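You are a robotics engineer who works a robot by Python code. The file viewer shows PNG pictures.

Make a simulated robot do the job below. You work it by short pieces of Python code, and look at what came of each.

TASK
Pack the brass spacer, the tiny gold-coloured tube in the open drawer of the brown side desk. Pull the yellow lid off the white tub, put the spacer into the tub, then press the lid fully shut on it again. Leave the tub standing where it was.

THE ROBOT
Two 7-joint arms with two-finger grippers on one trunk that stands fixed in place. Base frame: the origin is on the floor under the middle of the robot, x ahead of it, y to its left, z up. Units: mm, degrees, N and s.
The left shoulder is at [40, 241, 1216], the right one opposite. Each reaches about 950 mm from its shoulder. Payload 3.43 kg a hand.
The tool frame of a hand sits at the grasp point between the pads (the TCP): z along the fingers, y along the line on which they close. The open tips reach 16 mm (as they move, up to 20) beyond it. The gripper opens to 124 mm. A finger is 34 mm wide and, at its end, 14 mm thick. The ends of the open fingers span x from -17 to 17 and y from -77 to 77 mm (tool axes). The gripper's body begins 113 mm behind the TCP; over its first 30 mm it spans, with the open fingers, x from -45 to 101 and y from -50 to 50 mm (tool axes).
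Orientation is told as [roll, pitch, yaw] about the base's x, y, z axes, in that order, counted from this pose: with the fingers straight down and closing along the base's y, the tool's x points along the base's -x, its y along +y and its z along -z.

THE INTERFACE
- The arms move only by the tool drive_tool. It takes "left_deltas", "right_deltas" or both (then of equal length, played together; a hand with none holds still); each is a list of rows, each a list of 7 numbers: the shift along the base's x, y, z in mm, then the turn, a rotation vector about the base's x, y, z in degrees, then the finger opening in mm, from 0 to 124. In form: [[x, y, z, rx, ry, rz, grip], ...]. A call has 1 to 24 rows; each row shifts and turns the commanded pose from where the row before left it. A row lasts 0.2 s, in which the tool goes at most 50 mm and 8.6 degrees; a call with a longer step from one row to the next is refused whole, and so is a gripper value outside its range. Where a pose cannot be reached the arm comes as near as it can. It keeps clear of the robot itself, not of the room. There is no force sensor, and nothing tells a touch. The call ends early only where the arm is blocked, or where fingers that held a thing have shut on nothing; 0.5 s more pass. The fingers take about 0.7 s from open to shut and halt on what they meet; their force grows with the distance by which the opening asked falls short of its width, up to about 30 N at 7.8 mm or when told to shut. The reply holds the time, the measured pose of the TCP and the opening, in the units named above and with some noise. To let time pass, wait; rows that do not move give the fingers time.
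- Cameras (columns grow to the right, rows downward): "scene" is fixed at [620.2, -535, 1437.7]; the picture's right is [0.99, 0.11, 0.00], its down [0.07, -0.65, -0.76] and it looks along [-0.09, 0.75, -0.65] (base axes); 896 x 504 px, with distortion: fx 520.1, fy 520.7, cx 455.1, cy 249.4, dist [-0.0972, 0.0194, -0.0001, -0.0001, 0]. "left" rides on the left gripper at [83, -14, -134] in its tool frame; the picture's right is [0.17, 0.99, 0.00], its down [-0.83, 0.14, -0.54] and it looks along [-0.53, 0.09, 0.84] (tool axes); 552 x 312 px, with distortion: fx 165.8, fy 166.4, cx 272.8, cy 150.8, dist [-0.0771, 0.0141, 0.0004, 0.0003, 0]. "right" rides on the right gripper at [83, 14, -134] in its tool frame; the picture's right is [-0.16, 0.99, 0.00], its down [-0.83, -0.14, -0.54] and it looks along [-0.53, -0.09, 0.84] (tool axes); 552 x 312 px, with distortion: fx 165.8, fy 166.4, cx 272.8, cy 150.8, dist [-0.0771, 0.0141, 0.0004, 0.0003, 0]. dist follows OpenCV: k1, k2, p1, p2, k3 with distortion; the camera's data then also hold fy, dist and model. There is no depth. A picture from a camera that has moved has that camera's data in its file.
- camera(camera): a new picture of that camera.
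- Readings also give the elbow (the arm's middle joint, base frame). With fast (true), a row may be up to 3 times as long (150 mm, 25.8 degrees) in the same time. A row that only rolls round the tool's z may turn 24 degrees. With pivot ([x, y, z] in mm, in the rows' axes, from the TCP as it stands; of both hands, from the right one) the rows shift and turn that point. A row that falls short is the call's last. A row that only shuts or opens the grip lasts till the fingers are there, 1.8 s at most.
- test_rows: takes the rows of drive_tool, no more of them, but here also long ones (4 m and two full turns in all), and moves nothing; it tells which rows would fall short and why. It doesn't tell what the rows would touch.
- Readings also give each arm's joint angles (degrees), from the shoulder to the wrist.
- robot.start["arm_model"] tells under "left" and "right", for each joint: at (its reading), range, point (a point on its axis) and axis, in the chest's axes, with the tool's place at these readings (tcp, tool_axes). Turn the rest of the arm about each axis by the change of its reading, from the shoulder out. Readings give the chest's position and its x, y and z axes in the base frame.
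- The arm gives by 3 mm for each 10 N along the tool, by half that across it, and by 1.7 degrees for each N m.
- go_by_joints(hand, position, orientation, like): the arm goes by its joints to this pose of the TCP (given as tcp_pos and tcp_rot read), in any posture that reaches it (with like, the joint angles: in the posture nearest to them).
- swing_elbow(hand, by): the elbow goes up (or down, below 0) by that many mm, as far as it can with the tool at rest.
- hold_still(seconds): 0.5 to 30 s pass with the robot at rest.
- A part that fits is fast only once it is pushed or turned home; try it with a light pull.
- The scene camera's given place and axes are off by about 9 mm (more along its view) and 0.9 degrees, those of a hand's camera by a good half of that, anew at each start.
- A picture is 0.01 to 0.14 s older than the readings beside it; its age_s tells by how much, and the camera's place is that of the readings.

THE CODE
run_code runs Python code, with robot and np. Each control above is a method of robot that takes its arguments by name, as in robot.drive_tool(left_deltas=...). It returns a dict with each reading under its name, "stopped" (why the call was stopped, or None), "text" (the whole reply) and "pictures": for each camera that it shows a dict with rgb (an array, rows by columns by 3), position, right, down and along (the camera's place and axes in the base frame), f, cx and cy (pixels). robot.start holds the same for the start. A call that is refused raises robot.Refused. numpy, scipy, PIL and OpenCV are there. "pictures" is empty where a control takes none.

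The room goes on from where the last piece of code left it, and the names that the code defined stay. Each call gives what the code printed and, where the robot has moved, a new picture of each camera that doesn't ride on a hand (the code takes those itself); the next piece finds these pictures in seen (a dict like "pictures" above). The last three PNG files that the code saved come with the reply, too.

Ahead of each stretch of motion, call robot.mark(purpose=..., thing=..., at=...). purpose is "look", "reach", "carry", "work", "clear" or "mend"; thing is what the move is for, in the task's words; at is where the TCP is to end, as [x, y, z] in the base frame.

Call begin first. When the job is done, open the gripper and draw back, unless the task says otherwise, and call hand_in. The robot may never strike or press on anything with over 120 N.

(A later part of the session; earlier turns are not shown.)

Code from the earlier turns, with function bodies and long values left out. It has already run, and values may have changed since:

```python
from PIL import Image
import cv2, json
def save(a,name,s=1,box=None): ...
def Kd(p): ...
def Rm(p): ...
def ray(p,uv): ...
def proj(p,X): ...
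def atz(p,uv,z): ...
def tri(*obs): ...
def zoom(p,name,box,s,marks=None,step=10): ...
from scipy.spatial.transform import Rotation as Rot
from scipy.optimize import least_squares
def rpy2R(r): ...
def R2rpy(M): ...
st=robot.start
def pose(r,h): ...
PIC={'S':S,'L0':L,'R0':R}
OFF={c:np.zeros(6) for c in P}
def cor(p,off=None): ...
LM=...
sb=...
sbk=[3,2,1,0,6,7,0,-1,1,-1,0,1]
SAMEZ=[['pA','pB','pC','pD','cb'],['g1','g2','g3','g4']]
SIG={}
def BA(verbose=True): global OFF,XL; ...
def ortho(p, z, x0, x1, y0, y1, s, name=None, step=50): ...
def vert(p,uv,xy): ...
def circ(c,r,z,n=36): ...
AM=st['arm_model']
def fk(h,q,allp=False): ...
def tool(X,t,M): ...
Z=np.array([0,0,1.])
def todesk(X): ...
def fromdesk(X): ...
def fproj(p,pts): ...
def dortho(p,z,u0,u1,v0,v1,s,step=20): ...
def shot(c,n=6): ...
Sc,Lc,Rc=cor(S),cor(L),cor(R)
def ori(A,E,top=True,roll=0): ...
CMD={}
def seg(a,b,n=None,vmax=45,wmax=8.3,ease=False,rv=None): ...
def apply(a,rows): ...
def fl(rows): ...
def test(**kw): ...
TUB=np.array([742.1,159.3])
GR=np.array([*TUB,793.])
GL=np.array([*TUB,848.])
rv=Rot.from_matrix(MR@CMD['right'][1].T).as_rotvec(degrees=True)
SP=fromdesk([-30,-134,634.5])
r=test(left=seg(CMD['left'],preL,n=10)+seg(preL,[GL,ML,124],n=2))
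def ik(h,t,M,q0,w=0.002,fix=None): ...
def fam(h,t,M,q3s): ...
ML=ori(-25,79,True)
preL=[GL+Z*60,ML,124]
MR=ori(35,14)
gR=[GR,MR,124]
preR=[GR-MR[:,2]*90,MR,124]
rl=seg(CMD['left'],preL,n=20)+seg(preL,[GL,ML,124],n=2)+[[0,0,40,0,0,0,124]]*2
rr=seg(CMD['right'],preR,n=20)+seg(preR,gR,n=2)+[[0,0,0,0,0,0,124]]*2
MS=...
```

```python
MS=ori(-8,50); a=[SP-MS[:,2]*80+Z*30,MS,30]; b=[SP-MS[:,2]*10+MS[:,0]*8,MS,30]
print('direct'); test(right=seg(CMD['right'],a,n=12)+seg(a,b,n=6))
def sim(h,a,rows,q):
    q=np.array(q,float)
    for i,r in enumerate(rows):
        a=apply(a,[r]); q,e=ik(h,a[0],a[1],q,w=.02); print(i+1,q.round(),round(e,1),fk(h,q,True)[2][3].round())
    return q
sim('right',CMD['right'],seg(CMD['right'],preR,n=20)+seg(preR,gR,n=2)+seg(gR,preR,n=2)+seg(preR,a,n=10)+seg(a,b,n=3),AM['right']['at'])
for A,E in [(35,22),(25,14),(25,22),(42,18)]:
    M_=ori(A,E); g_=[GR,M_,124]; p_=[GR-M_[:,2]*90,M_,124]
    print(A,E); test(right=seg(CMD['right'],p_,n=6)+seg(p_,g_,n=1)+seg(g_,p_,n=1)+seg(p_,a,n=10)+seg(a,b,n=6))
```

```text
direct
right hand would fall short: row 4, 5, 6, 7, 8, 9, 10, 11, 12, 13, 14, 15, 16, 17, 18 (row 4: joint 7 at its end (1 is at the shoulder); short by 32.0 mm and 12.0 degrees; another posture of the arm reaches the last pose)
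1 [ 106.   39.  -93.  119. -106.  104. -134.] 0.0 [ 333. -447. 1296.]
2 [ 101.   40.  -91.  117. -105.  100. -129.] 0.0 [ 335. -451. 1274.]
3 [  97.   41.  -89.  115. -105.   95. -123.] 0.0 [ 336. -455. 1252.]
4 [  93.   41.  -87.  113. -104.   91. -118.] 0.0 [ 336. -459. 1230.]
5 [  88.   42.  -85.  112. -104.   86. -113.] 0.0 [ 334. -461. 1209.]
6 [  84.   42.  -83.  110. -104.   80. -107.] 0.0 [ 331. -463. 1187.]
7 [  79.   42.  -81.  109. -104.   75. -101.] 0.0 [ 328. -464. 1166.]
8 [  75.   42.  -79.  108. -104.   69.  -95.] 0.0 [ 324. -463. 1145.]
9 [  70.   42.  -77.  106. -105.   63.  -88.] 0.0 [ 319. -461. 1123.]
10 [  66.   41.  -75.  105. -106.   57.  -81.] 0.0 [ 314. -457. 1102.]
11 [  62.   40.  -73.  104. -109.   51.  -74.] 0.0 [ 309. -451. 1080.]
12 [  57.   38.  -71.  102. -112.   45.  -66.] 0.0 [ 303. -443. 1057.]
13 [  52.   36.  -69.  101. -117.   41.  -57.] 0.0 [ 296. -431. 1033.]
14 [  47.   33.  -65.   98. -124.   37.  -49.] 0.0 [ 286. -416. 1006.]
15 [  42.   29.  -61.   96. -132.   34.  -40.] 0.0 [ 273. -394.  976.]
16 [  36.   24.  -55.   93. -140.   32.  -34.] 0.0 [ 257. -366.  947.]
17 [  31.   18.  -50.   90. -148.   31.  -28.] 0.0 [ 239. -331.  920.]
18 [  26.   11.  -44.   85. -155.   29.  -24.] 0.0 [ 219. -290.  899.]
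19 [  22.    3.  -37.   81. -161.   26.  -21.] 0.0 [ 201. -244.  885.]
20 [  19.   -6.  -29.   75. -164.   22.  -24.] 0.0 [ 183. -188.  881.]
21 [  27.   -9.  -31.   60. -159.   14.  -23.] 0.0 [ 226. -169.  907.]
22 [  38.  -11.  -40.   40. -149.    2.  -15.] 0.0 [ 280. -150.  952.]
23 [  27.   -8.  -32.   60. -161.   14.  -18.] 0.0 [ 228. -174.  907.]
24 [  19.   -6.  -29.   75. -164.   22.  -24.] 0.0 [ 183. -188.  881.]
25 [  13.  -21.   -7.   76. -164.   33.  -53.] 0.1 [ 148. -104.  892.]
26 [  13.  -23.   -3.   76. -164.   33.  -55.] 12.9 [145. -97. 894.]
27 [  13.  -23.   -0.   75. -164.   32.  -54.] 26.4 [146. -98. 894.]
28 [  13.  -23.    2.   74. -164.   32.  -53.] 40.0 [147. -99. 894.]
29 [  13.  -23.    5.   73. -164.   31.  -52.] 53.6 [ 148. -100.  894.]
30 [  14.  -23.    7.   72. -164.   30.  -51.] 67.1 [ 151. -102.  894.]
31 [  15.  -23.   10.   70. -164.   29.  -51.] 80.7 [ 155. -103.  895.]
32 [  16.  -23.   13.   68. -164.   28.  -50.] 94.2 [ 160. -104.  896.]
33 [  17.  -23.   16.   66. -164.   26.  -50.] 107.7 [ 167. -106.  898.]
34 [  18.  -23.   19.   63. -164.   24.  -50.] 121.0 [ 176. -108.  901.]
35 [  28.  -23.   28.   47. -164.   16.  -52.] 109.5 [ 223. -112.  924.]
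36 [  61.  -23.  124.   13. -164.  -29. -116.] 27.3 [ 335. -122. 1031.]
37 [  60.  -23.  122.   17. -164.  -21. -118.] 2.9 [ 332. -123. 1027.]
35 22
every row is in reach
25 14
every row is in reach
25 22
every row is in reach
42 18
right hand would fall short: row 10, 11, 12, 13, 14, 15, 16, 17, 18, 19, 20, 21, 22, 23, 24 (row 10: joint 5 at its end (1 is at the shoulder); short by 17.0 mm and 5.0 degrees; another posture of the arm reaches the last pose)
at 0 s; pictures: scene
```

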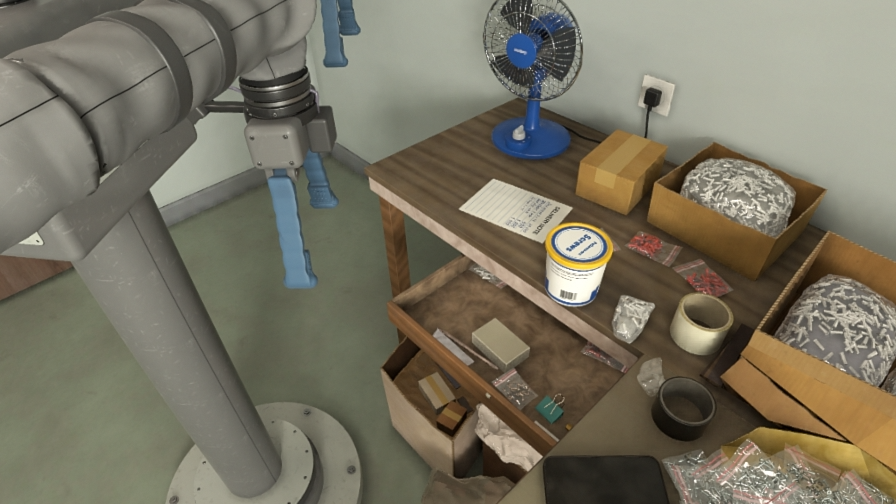

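```python
def segT(a,b,n=None,vmax=45,wmax=8.3,ramp=2,gs=(0,1)):
    d=np.array(b[0])-a[0]; rv=Rot.from_matrix(b[1]@a[1].T).as_rotvec(degrees=True)
    def prof(n):
        w=np.array([min(1,(i+1)/(ramp+1),(n-i)/(ramp+1)) for i in range(n)]); return w/w.sum()
    if n is None:
        n=1
        while prof(n).max()*max(np.linalg.norm(d)/vmax,np.linalg.norm(rv)/wmax)>1: n+=1
    w=prof(n); s=np.clip((np.cumsum(w)-gs[0])/(gs[1]-gs[0]),0,1)
    return [list(d*w[i])+list(rv*w[i])+[float(np.clip(a[2]+(b[2]-a[2])*s[i],0,124))] for i in range(n)]
GR=np.array([*TUB,791.])
for A,E in [(26,15),(29,15),(26,12),(23,15),(31,13)]:
    M_=ori(A,E); g_=[GR,M_,124]; p_=[GR-M_[:,2]*85,M_,124]
    print(A,E); test(right=seg(CMD['right'],p_,n=12)+seg(p_,g_,n=2)+seg(g_,p_,n=2)+seg(p_,a,n=6)+seg(a,b,n=2))
print(tri((Sc,(527,48)),(Lc,(383,228))))
MR=ori(26,15); preR=[GR-MR[:,2]*85,MR,124]
ML=ori(-28,78,True); preL=[GL+Z*50,ML,124]
rr=segT(CMD['right'],preR); rl=segT(CMD['left'],preL,n=len(rr)); print(len(rr))
test(left=rl,right=rr)
test(left=seg(CMD['left'],preL,n=12)+seg(preL,[GL-Z*12,ML,124],n=3)+[[0,0,40,0,0,0,124]]*2,right=seg(CMD['right'],preR,n=12)+seg(preR,[GR,MR,124],n=3)+[[0,0,0,0,0,0,124]]*2)
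```

```text
26 15
every row is in reach
29 15
every row is in reach
26 12
every row is in reach
23 15
every row is in reach
31 13
every row is in reach
(array([635.7, 699.2, 998.6]), [3.7, 3.7])
22
every row is in reach
every row is in reach
at 0 s; pictures: scene
```

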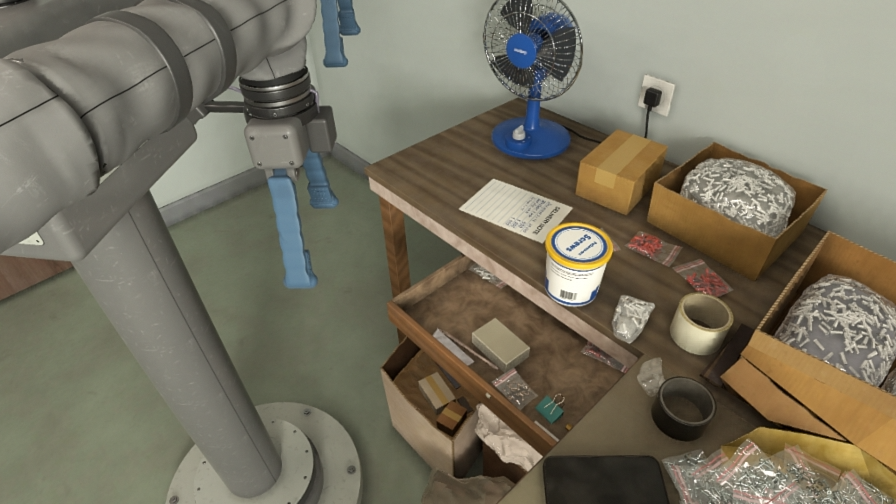

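```python
LOG=[]
def drive(**kw):
    global last
    r=robot.drive_tool(**{h+'_deltas':fl(v) for h,v in kw.items()}); last=r; LOG.append(r)
    for h,v in kw.items(): CMD[h]=apply(CMD[h],v)
    print('stopped',r['stopped'],'t',r['time_s'])
    if r['stopped']: print(r['text'])
    for h in AM:
        t,M=pose(r,h)
        print(h,t,'err',(t-CMD[h][0]).round(1),Rot.from_matrix(M@CMD[h][1].T).as_rotvec(degrees=True).round(2),'grip',r[h+'_grip_width'],r[h+'_joint angles'])
    return r
def shots(k):
    for c,n in [('scene','S'),('left','L'),('right','R')]: PIC[n+str(k)]=shot(c,3)
    POSE[k]={h:pose(last,h) for h in AM}
POSE={}
robot.mark(purpose='reach',thing='white tub and its yellow lid',at=[float(x) for x in preR[0]])
drive(left=rl,right=rr)
print(last['text'])
shots(1)
save(PIC['L1']['rgb'],'l.png',2.5); save(PIC['R1']['rgb'],'r.png',2.5)
```

```text
stopped None t 6.2
left [740.3 158.9 898.3] err [-1.8 -0.4  0.3] [-0.08  0.27  0.06] grip 123.7 [74.4, 15.9, -66.7, 47.8, -143.5, 98.0, -29.7]
right [668.4 122.8 815.5] err [ 0.1 -0.5  2.5] [-0.12 -0.06  0.12] grip 124.1 [64.2, 6.8, -111.0, 74.3, -9.8, -57.7, -50.1]
time_s: 6.2
left_tcp_pos: [740.3, 158.9, 898.3]
left_tcp_rot: [0.2, 11.8, 152.1]
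left_grip_width: 123.7
left_joint angles: [74.4, 15.9, -66.7, 47.8, -143.5, 98.0, -29.7]
left_elbow: [391.1, 315.8, 1131.8]
right_tcp_pos: [668.4, 122.8, 815.5]
right_tcp_rot: [0.5, 75.0, -153.4]
right_grip_width: 124.1
right_joint angles: [64.2, 6.8, -111.0, 74.3, -9.8, -57.7, -50.1]
right_elbow: [362.6, -255.4, 1048.0]
left joints allow a turn about the tool's z of: [150.0, -210.0]
right joints allow a turn about the tool's z of: [200.0, -150.0]
chest position: [-0.3, 0.2, 1215.4]
chest axes: [[1.0, 0.0, 0.0], [0.0, 1.0, 0.0], [0.0, 0.0, 1.0]]
at 6 s; pictures: scene, l.png, r.png
```

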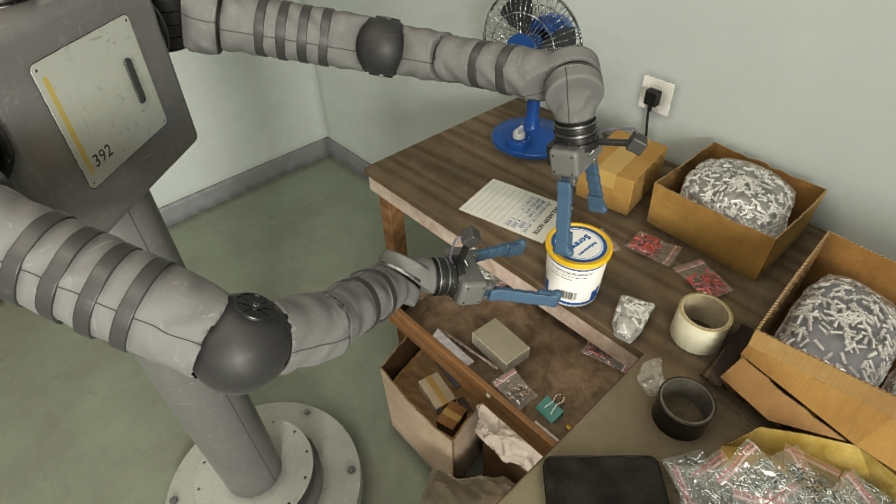

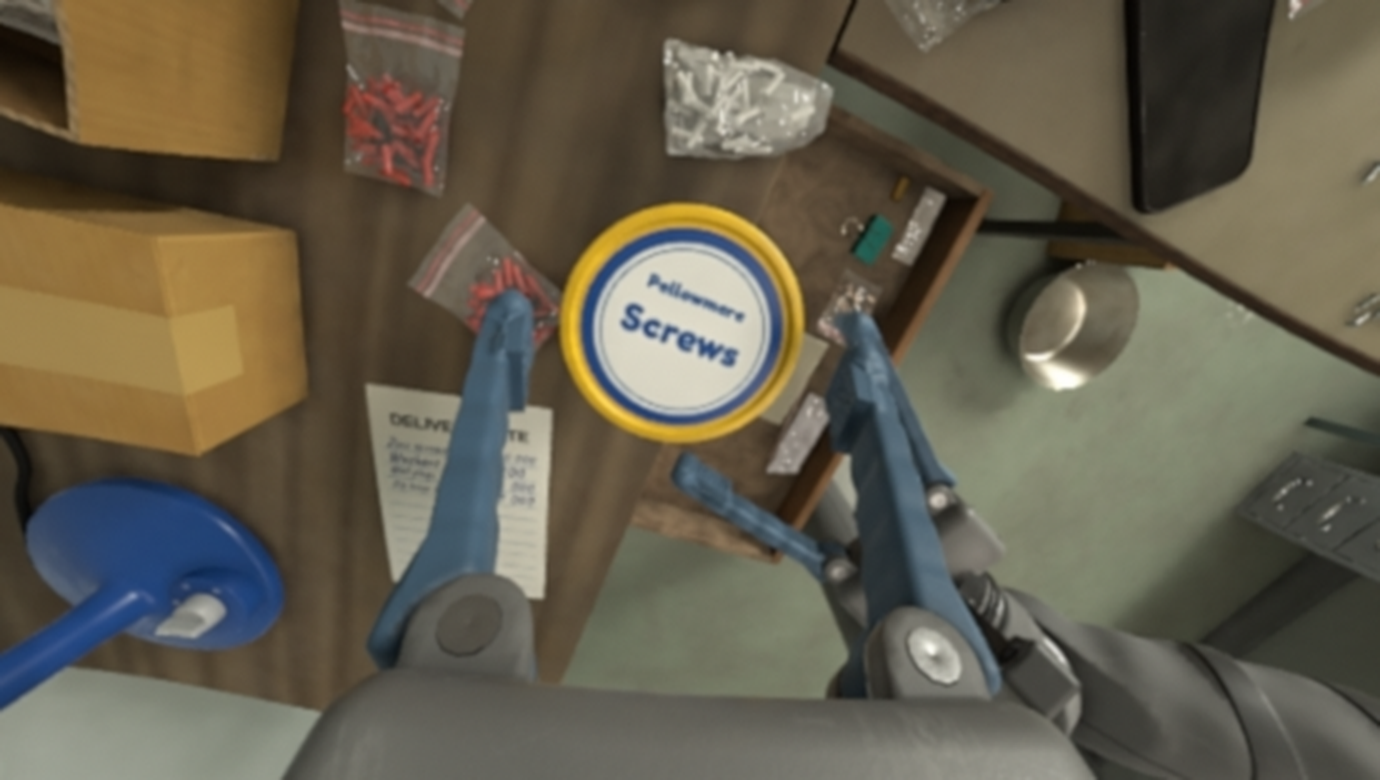

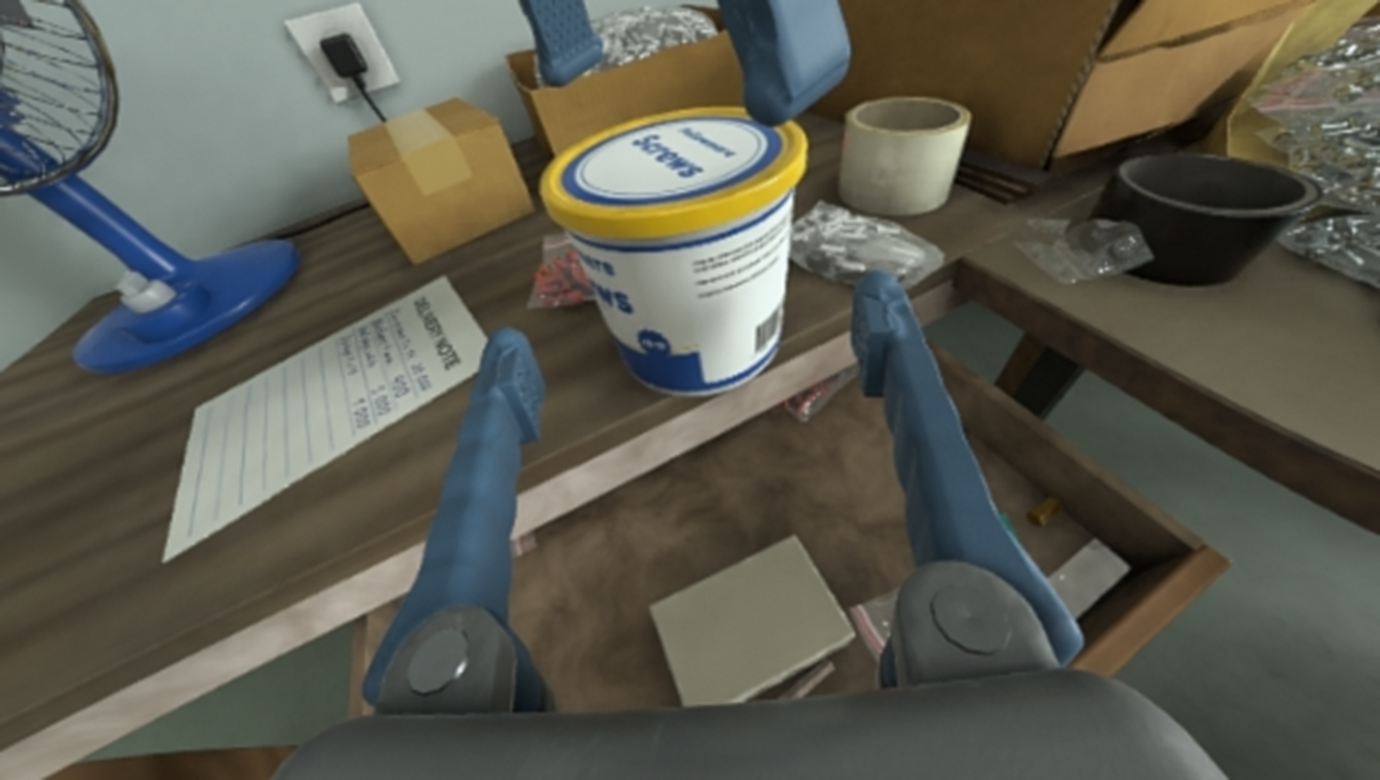

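```python
def patches(p,uvs,name=None,r=9,s=12,g=1.,cols=6):
    ims=[]
    a=np.pad(p['rgb'],((30,30),(30,30),(0,0)))
    for k,(u,v) in uvs.items():
        u0,v0=int(round(u)),int(round(v))
        im=cv2.resize(a[v0+30-r:v0+31+r,u0+30-r:u0+31+r],None,fx=s,fy=s,interpolation=cv2.INTER_CUBIC)
        im=(255*(im/255.)**g).astype('u1')
        cv2.drawMarker(im,(int((u-u0+r+.5)*s),int((v-v0+r+.5)*s)),(255,0,255),cv2.MARKER_CROSS,10)
        cv2.putText(im,f'{k} {u:.1f},{v:.1f}',(2,12),0,.42,(255,255,0),1); im[-1]=255; im[:,-1]=255; ims.append(im)
    while len(ims)%cols: ims.append(ims[0]*0)
    o=np.vstack([np.hstack(ims[i:i+cols]) for i in range(0,len(ims),cols)])
    if name: Image.fromarray(o).save(name)
    return o
def f25(u,v): return ((u+.5)/2.5-.5,(v+.5)/2.5-.5)
r1={'pA':f25(162,562),'pB':f25(195,409),'pC':f25(445,275),'g1':f25(649,607),'g2':f25(795,535),'g3':f25(855,635),'cb':f25(414,265),'dc':f25(961,256),'w1':f25(1095,538),'w2':f25(1131,568),'fr':f25(1231,563),'spacer':f25(1044,511),'hL':f25(438,661),'hR':f25(971,618),'padL':f25(537,440),'padR':f25(864,396)}
l1={'pA':f25(544,599),'pC':f25(365,383),'pD':f25(553,408),'g3':f25(828,343),'g4':f25(779,425),'cb':f25(308,397),'dc':f25(836,49),'w1':f25(927,187),'w2':f25(946,197),'fr':f25(993,194),'spacer':f25(900,188),'hL':f25(469,624),'hR':f25(934,656),'padL':f25(524,410),'padR':f25(835,451),'pap1':f25(808,391)}
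patches(PIC['R1'],r1,'r.png',g=.8); patches(PIC['L1'],l1,'l.png',g=.8)
for k,d in [('R1',r1),('L1',l1)]:
    for n,uv in d.items():
        if n in XL: print(k,n,(proj(cor(PIC[k]),XL[n])[0]-uv).round(1))
zoom(PIC['S1'],'s.png',(440,120,660,320),6,step=20)
```

```text
R1 pA [2.  4.4]
R1 pB [2.2 3.2]
R1 pC [0.6 3.4]
R1 g1 [-0.   3.1]
R1 g2 [-0.7  3.4]
R1 g3 [-1.7  3.4]
R1 cb [1.3 3.1]
R1 spacer [4.  3.6]
L1 pA [-0.2  0.6]
L1 pC [0.3 0.7]
L1 pD [-0.3  0.8]
L1 g3 [-0.7  1.5]
L1 g4 [0.3 0.5]
L1 cb [-0.2 -0.3]
L1 spacer [2.4 0.9]
L1 pap1 [1.7 1.7]
at 6 s; pictures: r.png, l.png, s.png
```

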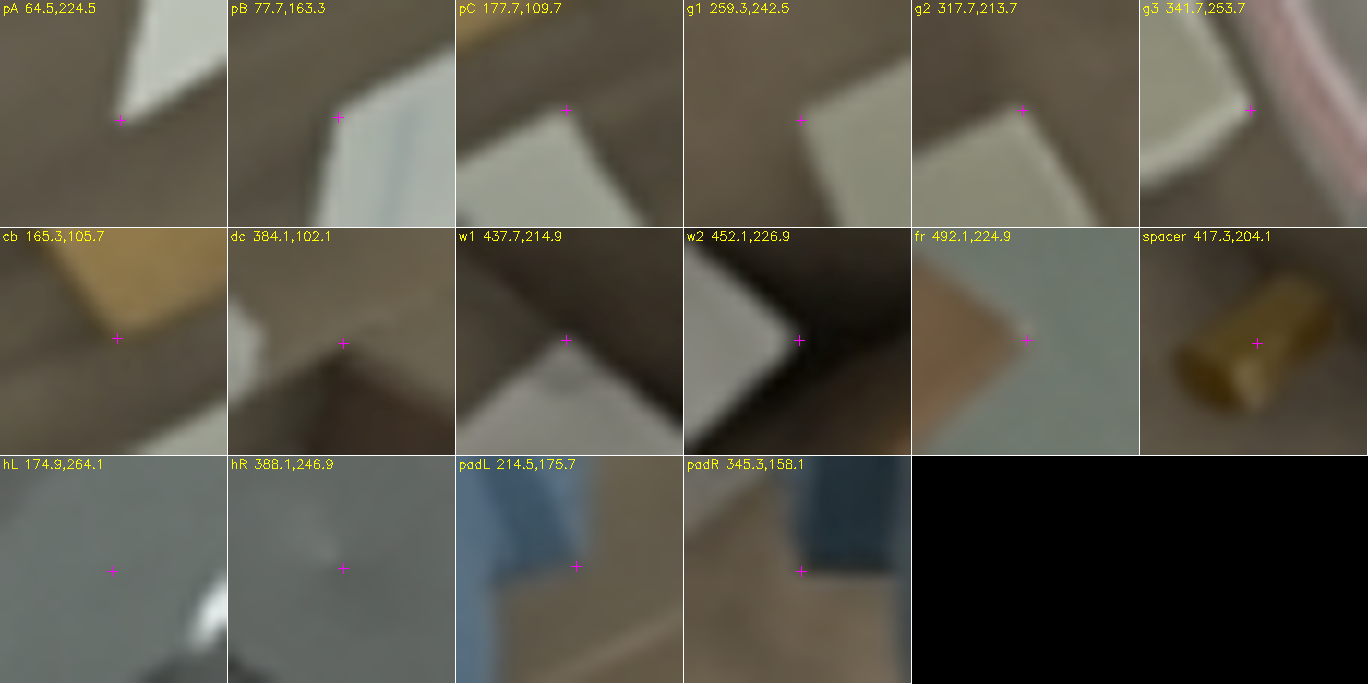

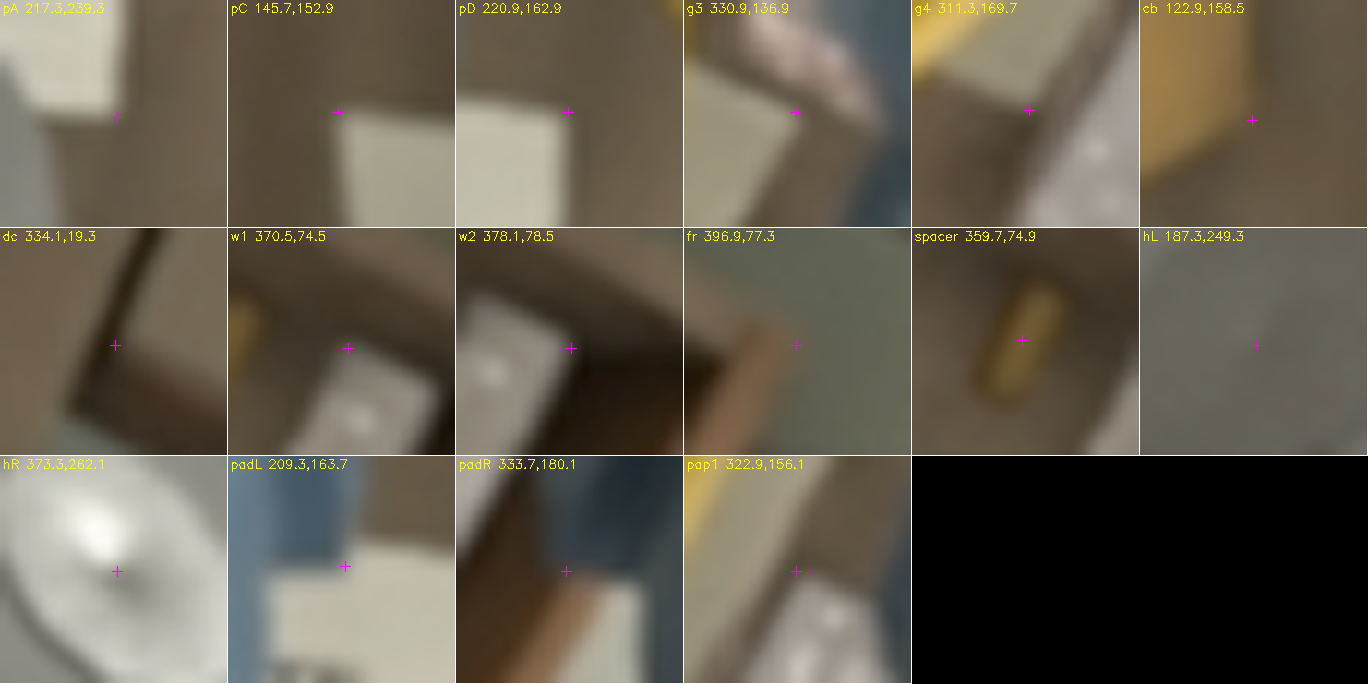

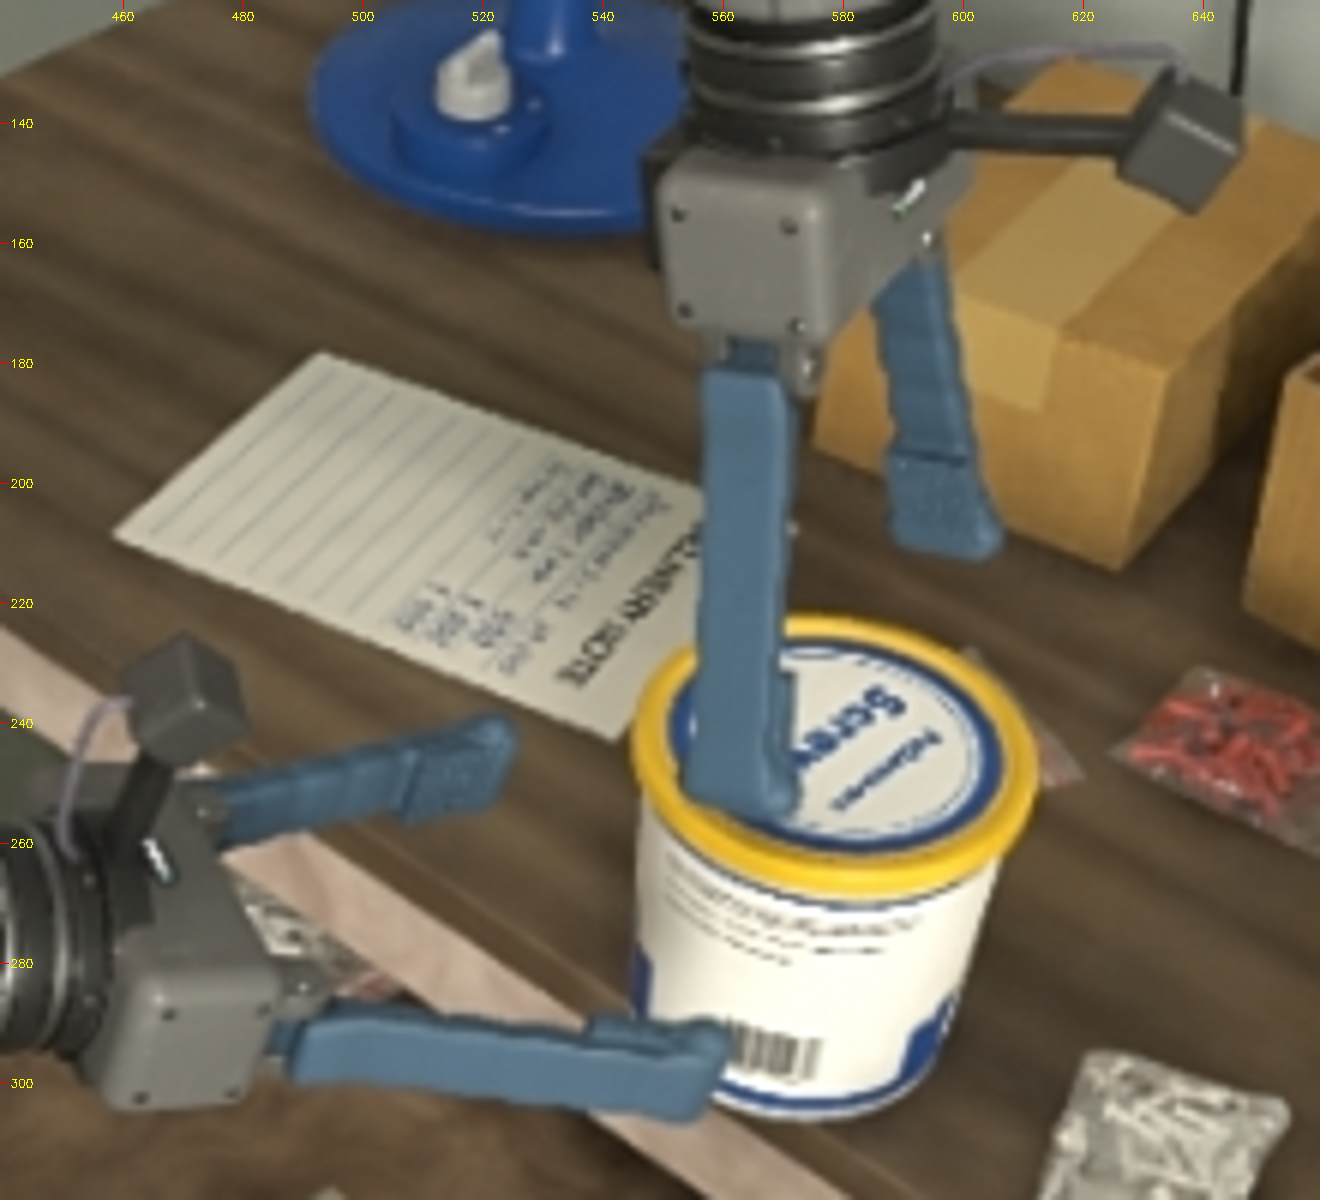

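```python
from scipy.ndimage import map_coordinates, gaussian_filter1d
POSE[0]={h:pose(st,h) for h in AM}; PIC['S0']=PIC['S']
r1['cb']=(165.5,106.2); r1['spacer']=(417.2,204.1); l1['spacer']=(359.4,75.1); l1['w1']=(370.7,73.9); l1['w2']=(378.3,77.7); l1['fr']=(397.3,76.3); l1['pap1']=(323.5,156.1)
for k,d in [('R1',r1),('L1',l1)]:
    for n,uv in d.items():
        if n in ('hL','hR','padL','padR','dc'): continue
        LM.setdefault(n,{})[k]=uv
LM.pop('lid',None); SIG.update(spacer=.7,fr=.8,w1=.7,w2=.7)
# gripper features: (pic, hand, kind, sx, sy, uv)
GF=[('R1','right','h',1,-1,r1['hL']),('R1','right','h',1,1,r1['hR']),('L1','left','h',1,-1,l1['hL']),('L1','left','h',1,1,l1['hR']),
('R1','right','p',-1,-1,(215.3,175.3)),('R1','right','p',-1,1,(344.8,158.1)),('L1','left','p',-1,-1,(209.6,164)),('L1','left','p',-1,1,(333,180.1)),
('S1','left','h',1,1,(574,181.5)),('S1','right','h',1,-1,(474,254.3)),('S1','right','h',1,1,(490,284)),('S0','right','h',-1,-1,(295.7,172.5)),
('S0','right','s1',1,-1,(251.5,137.4)),('S0','right','s1',-1,-1,(284.8,136.2)),('S0','right','s2',1,-1,(259,163)),('S0','right','s2',-1,-1,(291,162.4)),
('S1','left','s1',-1,1,(552.6,155.3)),('S1','left','s1',1,1,(571,157)),('S1','left','s2',-1,1,(553.6,171)),('S1','left','s2',1,1,(572.5,173.8)),
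('S1','right','s1',1,1,(467.6,288.4)),('S1','right','s2',1,1,(483.5,287.8)),('S1','right','s1',-1,1,(463,302.4)),('S1','right','s2',-1,1,(478.4,301.6)),
('L1','right','h',1,1,f25(937,498)),('L1','right','h',1,-1,f25(836,569)),
('S0','left','t',0,-1,(335.5,66)),('S0','right','t',0,-1,(299.5,287)),('S1','left','t',0,1,(562,254.7))]
def edge_pts(p,c,r,z,chan,sign,w=3.5,n=48,minc=25):
    q=cor(p); img=p['rgb'].astype(float)@np.array(chan); out=[]
    for a in np.linspace(0,2*np.pi,n,endpoint=False):
        rs=np.linspace(r-w,r+w,57); X=np.stack([c[0]+rs*np.cos(a),c[1]+rs*np.sin(a),np.full(57,z)],1)
        u,v=fproj(q,X); f=map_coordinates(img,[v,u],order=3); g=np.gradient(gaussian_filter1d(f,2))*sign; i=np.argmax(g)
        if 4<i<52 and sign*(f[min(56,i+14)]-f[max(0,i-14)])>minc: out.append((u[i],v[i]))
    return np.array(out)
RING={'S0':edge_pts(PIC['S0'],TUB,47.5,852.5,[1,0,-.5],1,4,minc=60),'L1':edge_pts(PIC['L1'],TUB,47.5,852.5,[1,0,-.5],1,6,minc=60)}
cR=atz(cor(PIC['R1']),f25(676,156),852.5); print(cR)
RING['R1']=edge_pts(PIC['R1'],cR,47.5,852.5,[1,0,-.5],1,9,minc=50)
zoom(PIC['R1'],'r.png',(205,30,335,165),8,RING['R1']); zoom(PIC['L1'],'l.png',(210,70,340,190),8,RING['L1']); zoom(PIC['S0'],'s.png',(535,210,625,280),10,RING['S0'])
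```

```text
[758.20993507 161.1067469  852.5       ]
at 6 s; pictures: r.png, l.png, s.png
```

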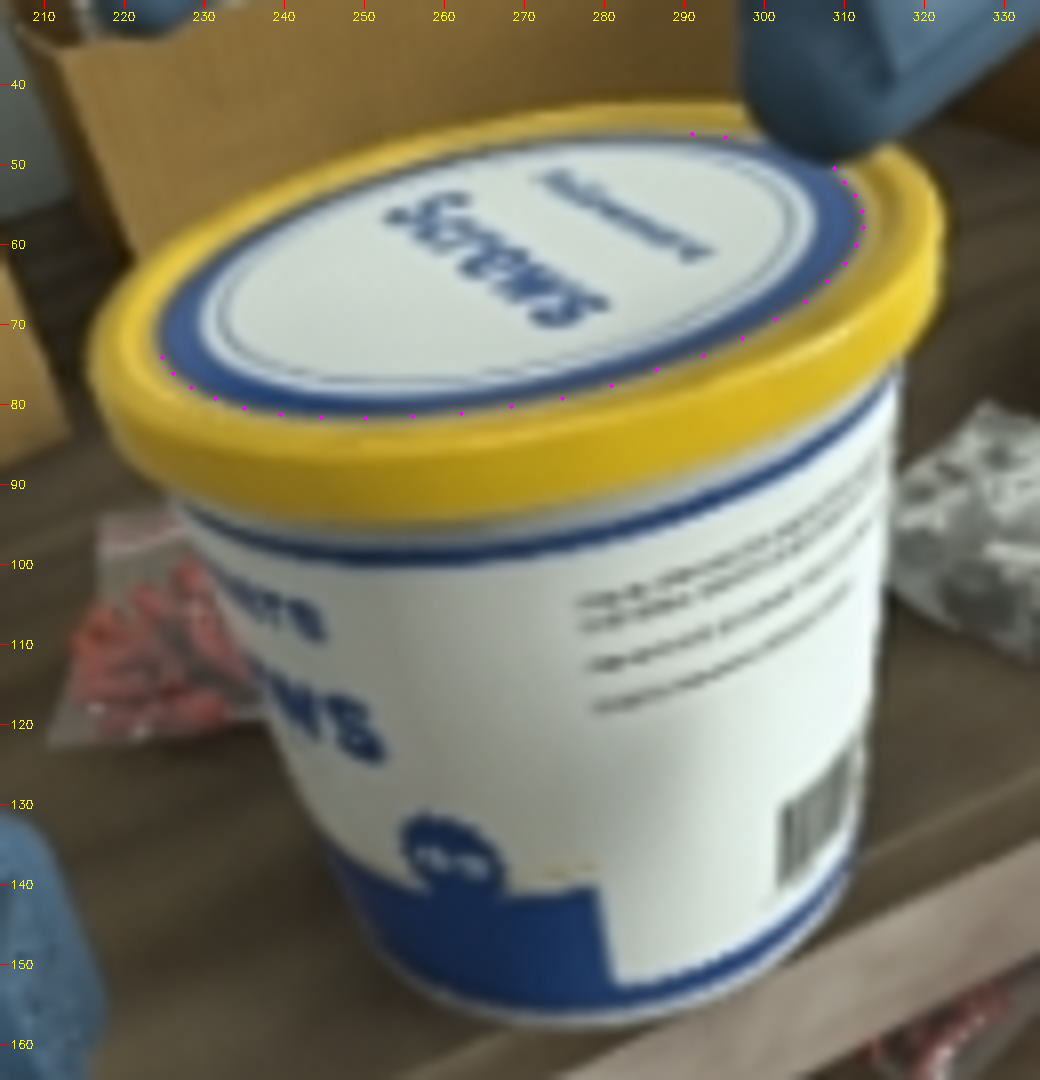

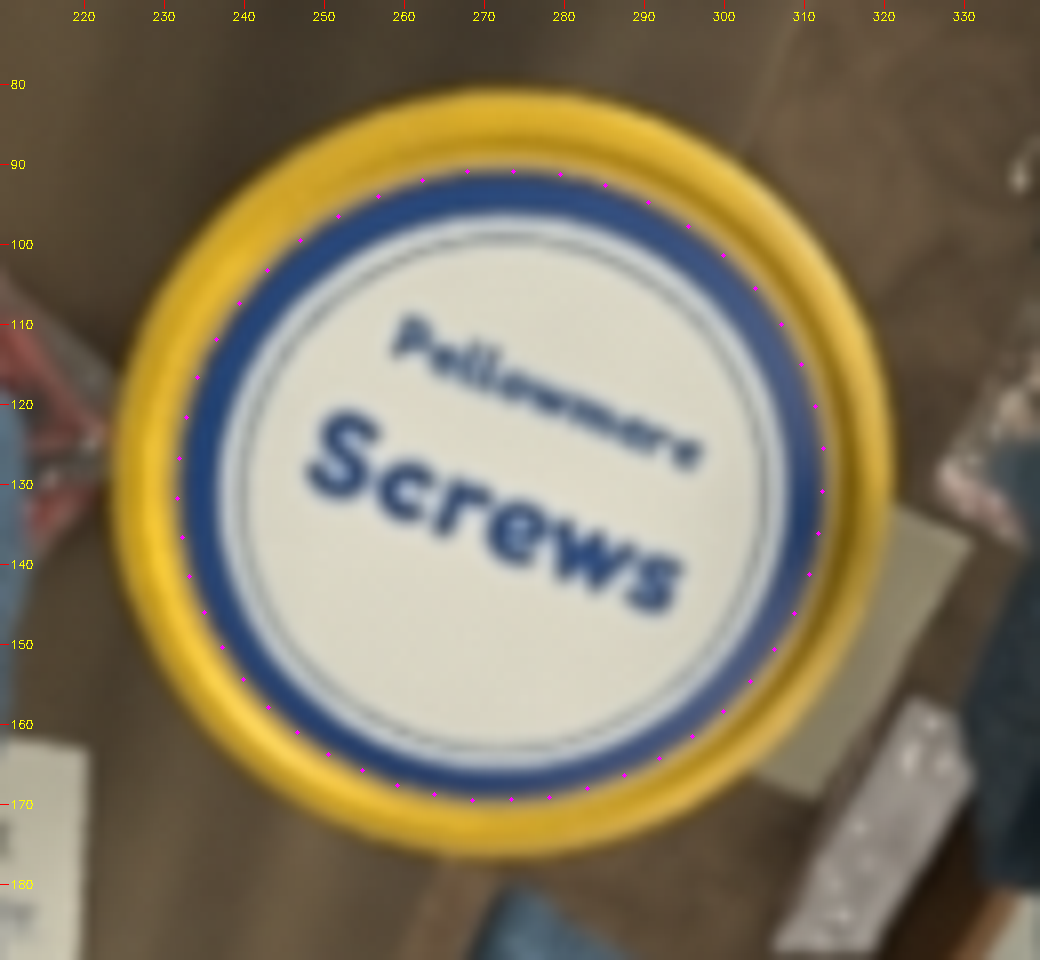

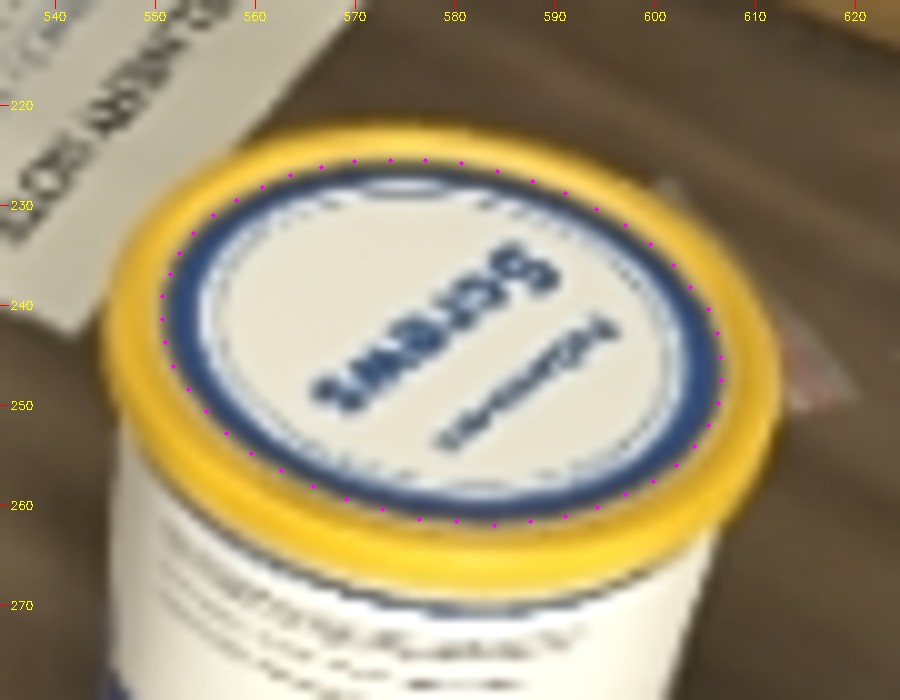

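```python
RING['R1']=np.vstack([RING['R1'],[(224.2,70),(230,61.8),(240,55.3),(250,51.2),(260,48.3),(270,46.6),(280,45.9)]])
HN={'L':'left','R':'right'}
def rays(p,uvs):
    K,d=Kd(p); n=cv2.undistortPointsIter(np.array(uvs,float)[:,None],K,d,None,None,(3,60,1e-10))[:,0]
    v=np.c_[n,np.ones(len(n))]@Rm(p).T; return v/np.linalg.norm(v,axis=1)[:,None]
def ringres(q,uvs,c,r):
    v=rays(q,uvs); X=q['position']+v*((c[2]-q['position'][2])/v[:,2])[:,None]
    d=X-c; a=np.arctan2(d[:,1],d[:,0]); e=np.stack([np.cos(a),np.sin(a),0*a],1); tg=np.stack([-np.sin(a),np.cos(a),0*a],1)
    p0=np.stack(fproj(q,c+r*e),1); p1=np.stack(fproj(q,c+r*e+.1*tg),1); t=p1-p0; t/=np.linalg.norm(t,axis=1)[:,None]
    w=uvs-p0; return t[:,0]*w[:,1]-t[:,1]*w[:,0]
VAR={}
def tp(V_,k,h):
    t,M=POSE[k][h]; d=V_[('d',k,h)]; return t+d[:3],Rot.from_rotvec(d[3:],degrees=True).as_matrix()@M
def cp(name,V_=None):
    V_=V_ or VAR; p=PIC[name]; q=cor(p,{p['cam']:V_[('o',p['cam'])]})
    if name[0]!='S':
        k=int(name[1:]); h=HN[name[0]]; t,M=POSE[k][h]; d=V_.get(('d',k,h),np.zeros(6)); Q=Rot.from_rotvec(d[3:],degrees=True).as_matrix()
        q['position']=t+d[:3]+Q@(q['position']-t)
        for a in ('right','down','along'): q[a]=Q@q[a]
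    return q
def BA2(keys,verbose=True):
    global VAR,OFF,XL
    V0={('o',c):OFF[c] for c in OFF}
    for k in keys:
        for h in AM: V0[('d',k,h)]=np.zeros(6)
    V0['b']=np.array([143,0,142.]); V0['ring']=np.array([*TUB,852.5,47.5])
    for n,x in dict(h=(15,45,-103),p=(11,61,-18),s1=(14,50,-145),s2=(14,50,-120),t=(0,73,16)).items(): V0[('g',n)]=np.array(x,float)
    for n in LM: V0[('x',n)]=tri(*[(cor(PIC[k]),uv) for k,uv in LM[n].items()])[0]
    for k in V0:
        if k in VAR: V0[k]=VAR[k]
    ks=list(V0); ix=np.cumsum([0]+[len(V0[k]) for k in ks])
    def un(x): return {k:x[ix[i]:ix[i+1]] for i,k in enumerate(ks)}
    used={k for n in LM for k in LM[n]}|{g[0] for g in GF}|set(RING)
    def pj(q,X): return np.array(fproj(q,np.array([X],float)))[:,0]
    def res(x,info=False):
        W=un(x); Q={k:cp(k,W) for k in used}; r=[W[('o','scene')]/[6,6,10,.6,.6,.6]]
        for h in AM:
            r.append(W[('o',h)]/[3,3,5,.35,.35,.35])
            for k in keys: r.append(W[('d',k,h)]/[.8,.8,.8,.25,.25,.25])
        b=W['b']
        for (n,uv),k in zip(sb,sbk):
            a=np.radians(b[1]+30*k); r.append((pj(Q[n],[b[0]*np.cos(a),b[0]*np.sin(a),b[2]])-uv)/.4)
        for n in LM:
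            es=[]
            for k,uv in LM[n].items():
                e=pj(Q[k],W[('x',n)])-uv; r.append(e/SIG.get(n,.45)); es.append(f'{k}:{e[0]:.1f},{e[1]:.1f}')
            if info: print(n,W[('x',n)].round(1),todesk(W[('x',n)]).round(1)[:2],*es)
        for g in SAMEZ:
            z=np.array([W[('x',n)][2] for n in g]); r.append((z-z.mean())/.5)
        es=[]
        for k,h,n,sx,sy,uv in GF:
            t,M=tp(W,int(k[1:]),h); e=pj(Q[k],t+M@(W[('g',n)]*[sx,sy,1]))-uv; r.append(e/(1.2 if n=='t' else .7)); es.append(f'{k}{h[0]}{n}:{e[0]:.1f},{e[1]:.1f}')
        if info: print(*es)
        r.append((W[('g','t')]-[0,73,16])/[1,2,1]); r.append([(W[('g','p')][1]-61.5)/1.5])
        for k,uvs in RING.items():
            e=ringres(Q[k],uvs,W['ring'][:3],W['ring'][3]); r.append(e/.8)
            if info: print('ring',k,e.mean().round(2),e.std().round(2))
        return np.concatenate(r)
    s=least_squares(res,np.concatenate([V0[k] for k in ks]),loss='soft_l1',f_scale=2,max_nfev=25)
    VAR=un(s.x); res(s.x,verbose); sd=un(np.sqrt(np.diag(np.linalg.pinv(s.jac.T@s.jac))))
    OFF={c:VAR[('o',c)] for c in OFF}; XL={n:VAR[('x',n)] for n in LM}
    for k in ks:
        if k[0]!='x': print(k,VAR[k].round(2),sd[k].round(1))
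    print('cost',s.cost)
BA2([0,1])
```

```text
pA [504.8 380.3 747.3] [-505.4   53.7] S:-0.2,-0.1 R0:0.1,0.5 L0:-0.1,0.6 R1:-0.1,0.2 L1:-0.0,-0.2
pB [573.3 511.1 747.4] [-537.2  197.9] S:-0.0,-0.0 R0:0.0,-0.1 L0:-0.2,-0.0 R1:-0.0,-0.1
pC [760.5 412.6 747.6] [-330.5  243.2] S:0.5,-0.1 R0:0.1,-0.2 L0:-0.1,-0.4 R1:0.1,0.2 L1:-0.0,0.1
pD [691.1 280.5 747.4] [-298.5   97.3] S:-0.1,-0.1 R0:-0.3,0.2 L0:0.1,-0.0 L1:-0.0,0.1
g1 [605.4 145.6 660.7] [-277.2  -60.9] S:-0.0,0.0 L0:0.1,-0.3 R1:0.1,-0.1
g2 [675.9  78.3 660.6] [-179.9  -67. ] S:0.0,-0.1 R0:-0.1,0.2 L0:-0.5,-0.3 R1:-0.2,-0.0
g3 [633.6  34.8 660.8] [-184.2 -127.6] S:-0.1,0.7 R0:0.1,0.2 R1:-0.1,-0.1 L1:-0.1,0.5
g4 [562.9 101.9 660.5] [-281.6 -121.8] S:-0.4,-0.2 L0:0.0,1.2 L1:0.2,-0.2
knob [605.7 -37.6 665.7] [-159. -201.] S:-0.0,-0.1 R0:-0.3,-0.1 L0:0.1,0.1
spacer [753.  -71.8 637.5] [ -24.3 -132.2] R0:0.6,-0.3 L0:0.9,-0.0 R1:0.3,0.1 L1:0.1,-0.3
cb [767.2 464.9 747.7] [-359.1  287.5] S:-0.3,0.3 R0:0.1,-0.3 L0:0.3,-0.0 R1:0.1,-0.2 L1:-0.1,-0.3
apron [260.5 518.8 688.8] [-781.4    2.3] S:0.1,-0.2 R0:-0.1,-0.1
b1 [ 48.7 237.6  46.5] [-762.3 -349.2] S:-0.2,0.0 L0:0.1,0.5
clip1 [690.3 -31.  631.4] [ -98.5 -141.3] S:0.1,-0.1 R0:-0.1,-0.1
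clip2 [718.  -62.3 634.5] [ -57.1 -147.5] S:0.1,-0.1 R0:-0.1,-0.1
bag1 [694.9  -5.8 631.7] [-111.2 -119.1] S:0.0,-0.0 R0:-0.1,-0.1
pap1 [573.   56.1 631.6] [-244.3 -150.3] S:0.3,0.3 R0:0.2,0.3 L0:0.4,-0.4 L1:0.3,0.5
w1 [ 746.3 -102.5  632.1] [  -9.6 -160. ] R1:-0.0,0.0 L1:0.0,-0.0
w2 [ 732.2 -119.3  632.7] [  -9.6 -181.9] R1:0.1,-0.0 L1:-0.2,0.0
fr [ 728.4 -137.4  674. ] [  -0.8 -198.2] R1:-0.0,0.0 L1:0.0,-0.0
R1rh:-0.1,-0.2 R1rh:-0.3,0.2 L1lh:0.1,-0.2 L1lh:0.0,0.2 R1rp:0.4,-0.1 R1rp:1.3,0.2 L1lp:-0.3,-0.1 L1lp:-0.5,-0.3 S1lh:0.2,-0.6 S1rh:-0.8,-1.0 S1rh:0.4,-0.3 S0rh:-0.4,0.2 S0rs1:0.1,-0.2 S0rs1:0.0,-0.0 S0rs2:-0.1,0.2 S0rs2:0.2,-0.1 S1ls1:-0.1,-0.3 S1ls1:-0.0,0.3 S1ls2:0.1,0.1 S1ls2:-0.5,-0.1 S1rs1:0.2,0.0 S1rs2:-0.2,-0.2 S1rs1:0.2,0.1 S1rs2:-0.1,-0.0 L1rh:0.3,-0.8 L1rh:0.1,0.3 S0lt:0.5,0.6 S0rt:0.9,0.3 S1lt:-0.1,0.3
ring S0 0.06 0.1
ring L1 -0.04 0.09
ring R1 0.06 0.25
('o', 'scene') [  0.8    1.25 -10.78  -0.54  -0.88   0.25] [1.5 1.6 1.5 0.1 0.1 0.1]
('o', 'left') [-2.2   0.17  0.76 -0.02  0.21  0.21] [0.4 0.7 1.1 0.2 0.1 0.2]
('o', 'right') [-1.53  5.88  6.36 -0.41  0.32 -0.13] [0.3 0.7 1.1 0.2 0.1 0.1]
('d', 0, 'left') [0.08 0.25 0.11 0.06 0.01 0.07] [0.7 0.8 0.7 0.2 0.2 0.2]
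('d', 0, 'right') [ 0.09  0.03  0.09 -0.16  0.03 -0.04] [0.7 0.7 0.6 0.2 0.2 0.2]
('d', 1, 'left') [ 0.07 -0.42  0.24 -0.04  0.07 -0.02] [0.7 0.7 0.6 0.2 0.2 0.2]
('d', 1, 'right') [-0.29  0.13 -0.47 -0.14 -0.04  0.13] [0.7 0.6 0.7 0.2 0.2 0.1]
b [1.4371e+02 1.4000e-01 1.3703e+02] [0.5 0.2 4.2]
ring [743.53 159.05 856.26  48.18] [0.7 0.6 1.  0.2]
('g', 'h') [  12.67   38.9  -104.09] [0.7 0.3 0.9]
('g', 'p') [ 16.6   58.58 -16.46] [2.4 1.5 3.1]
('g', 's1') [  14.95   49.21 -148.54] [0.4 1.4 1. ]
('g', 's2') [  15.04   49.44 -121.91] [0.4 1.3 1. ]
('g', 't') [-0.   72.33 15.32] [1.  1.4 0.9]
cost 35.37222438120381
at 6 s; pictures: none, as the robot has not moved
```

```python
def plane(q,o,ea,eb,a0,a1,b0,b1,s,step=10,g=.8):
    A,B=np.meshgrid(np.arange(a0,a1,1/s),np.arange(b1,b0,-1/s))
    u,v=fproj(q,o+A.reshape(-1,1)*ea+B.reshape(-1,1)*eb)
    im=cv2.remap(q['rgb'],u.reshape(A.shape).astype('f4'),v.reshape(A.shape).astype('f4'),cv2.INTER_CUBIC); im=(255*(im/255.)**g).astype('u1')
    for a in range(int(np.ceil(a0/step))*step,int(a1),step):
        cv2.putText(im,str(a),(int((a-a0)*s)-10,12),0,.35,(255,255,0),1)
        for b in range(int(np.ceil(b0/step))*step,int(b1),step): cv2.drawMarker(im,(int((a-a0)*s),int((b1-b)*s)),(0,255,255),cv2.MARKER_CROSS,4)
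    for b in range(int(np.ceil(b0/step))*step,int(b1),step): cv2.putText(im,str(b),(2,int((b1-b)*s)+4),0,.35,(255,255,0),1)
    return im
t,M=tp(VAR,1,'right')
Image.fromarray(plane(cp('L1'),t+M[:,0]*11,M[:,1],M[:,2],-100,-20,-120,30,6)).save('l.png')
C0=VAR['ring'][:3].copy(); TUB=C0[:2].copy(); ZD=747.5
e=edge_pts(PIC['L1'],TUB,59,856,[1,.5,-1.5],-1,5,minc=50); q=cp('L1')
for z in (858,856,852,848):
    X=np.array([atz(q,uv,z) for uv in e])-[*TUB,0]; print(z,np.hypot(X[:,0],X[:,1])[::4].round(1))
q=cp('R1'); mk=np.vstack([proj(q,circ(TUB,r,z,72)) for r,z in [(58.8,857),(58.8,847),(49,ZD)]])
zoom(q,'r.png',(205,30,335,165),8,mk)
d=np.r_[TUB-q['position'][:2],0]; d/=np.linalg.norm(d); ea=np.cross(d,Z)
for uv in [(226.5,92),(236,114),(245,135),(317.2,76),(314.8,105),(312,133)]:
    o,v=ray(q,uv); k=((TUB-o[:2])@v[:2])/(v[:2]@v[:2]); X=o+k*v; print(uv,np.hypot(*(X[:2]-TUB)).round(1),X[2].round(1))
```

```text
858 [58.1 57.6 56.8 56.9 57.2 56.9 57.5 57.6 57.8 58.3 57.9 58.3]
856 [58.1 57.7 57.2 57.6 58.2 58.  58.6 58.7 58.6 58.8 58.2 58.4]
852 [58.3 58.1 58.1 59.  60.1 60.3 60.9 60.7 60.2 59.8 58.7 58.5]
848 [58.4 58.5 58.9 60.4 62.1 62.5 63.2 62.8 61.8 60.9 59.2 58.7]
(226.5, 92) 52.7 836.9
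(236, 114) 51.4 805.8
(245, 135) 49.9 768.5
(317.2, 76) 53.6 836.3
(314.8, 105) 52.0 798.7
(312, 133) 49.5 750.3
at 6 s; pictures: l.png, r.png
```

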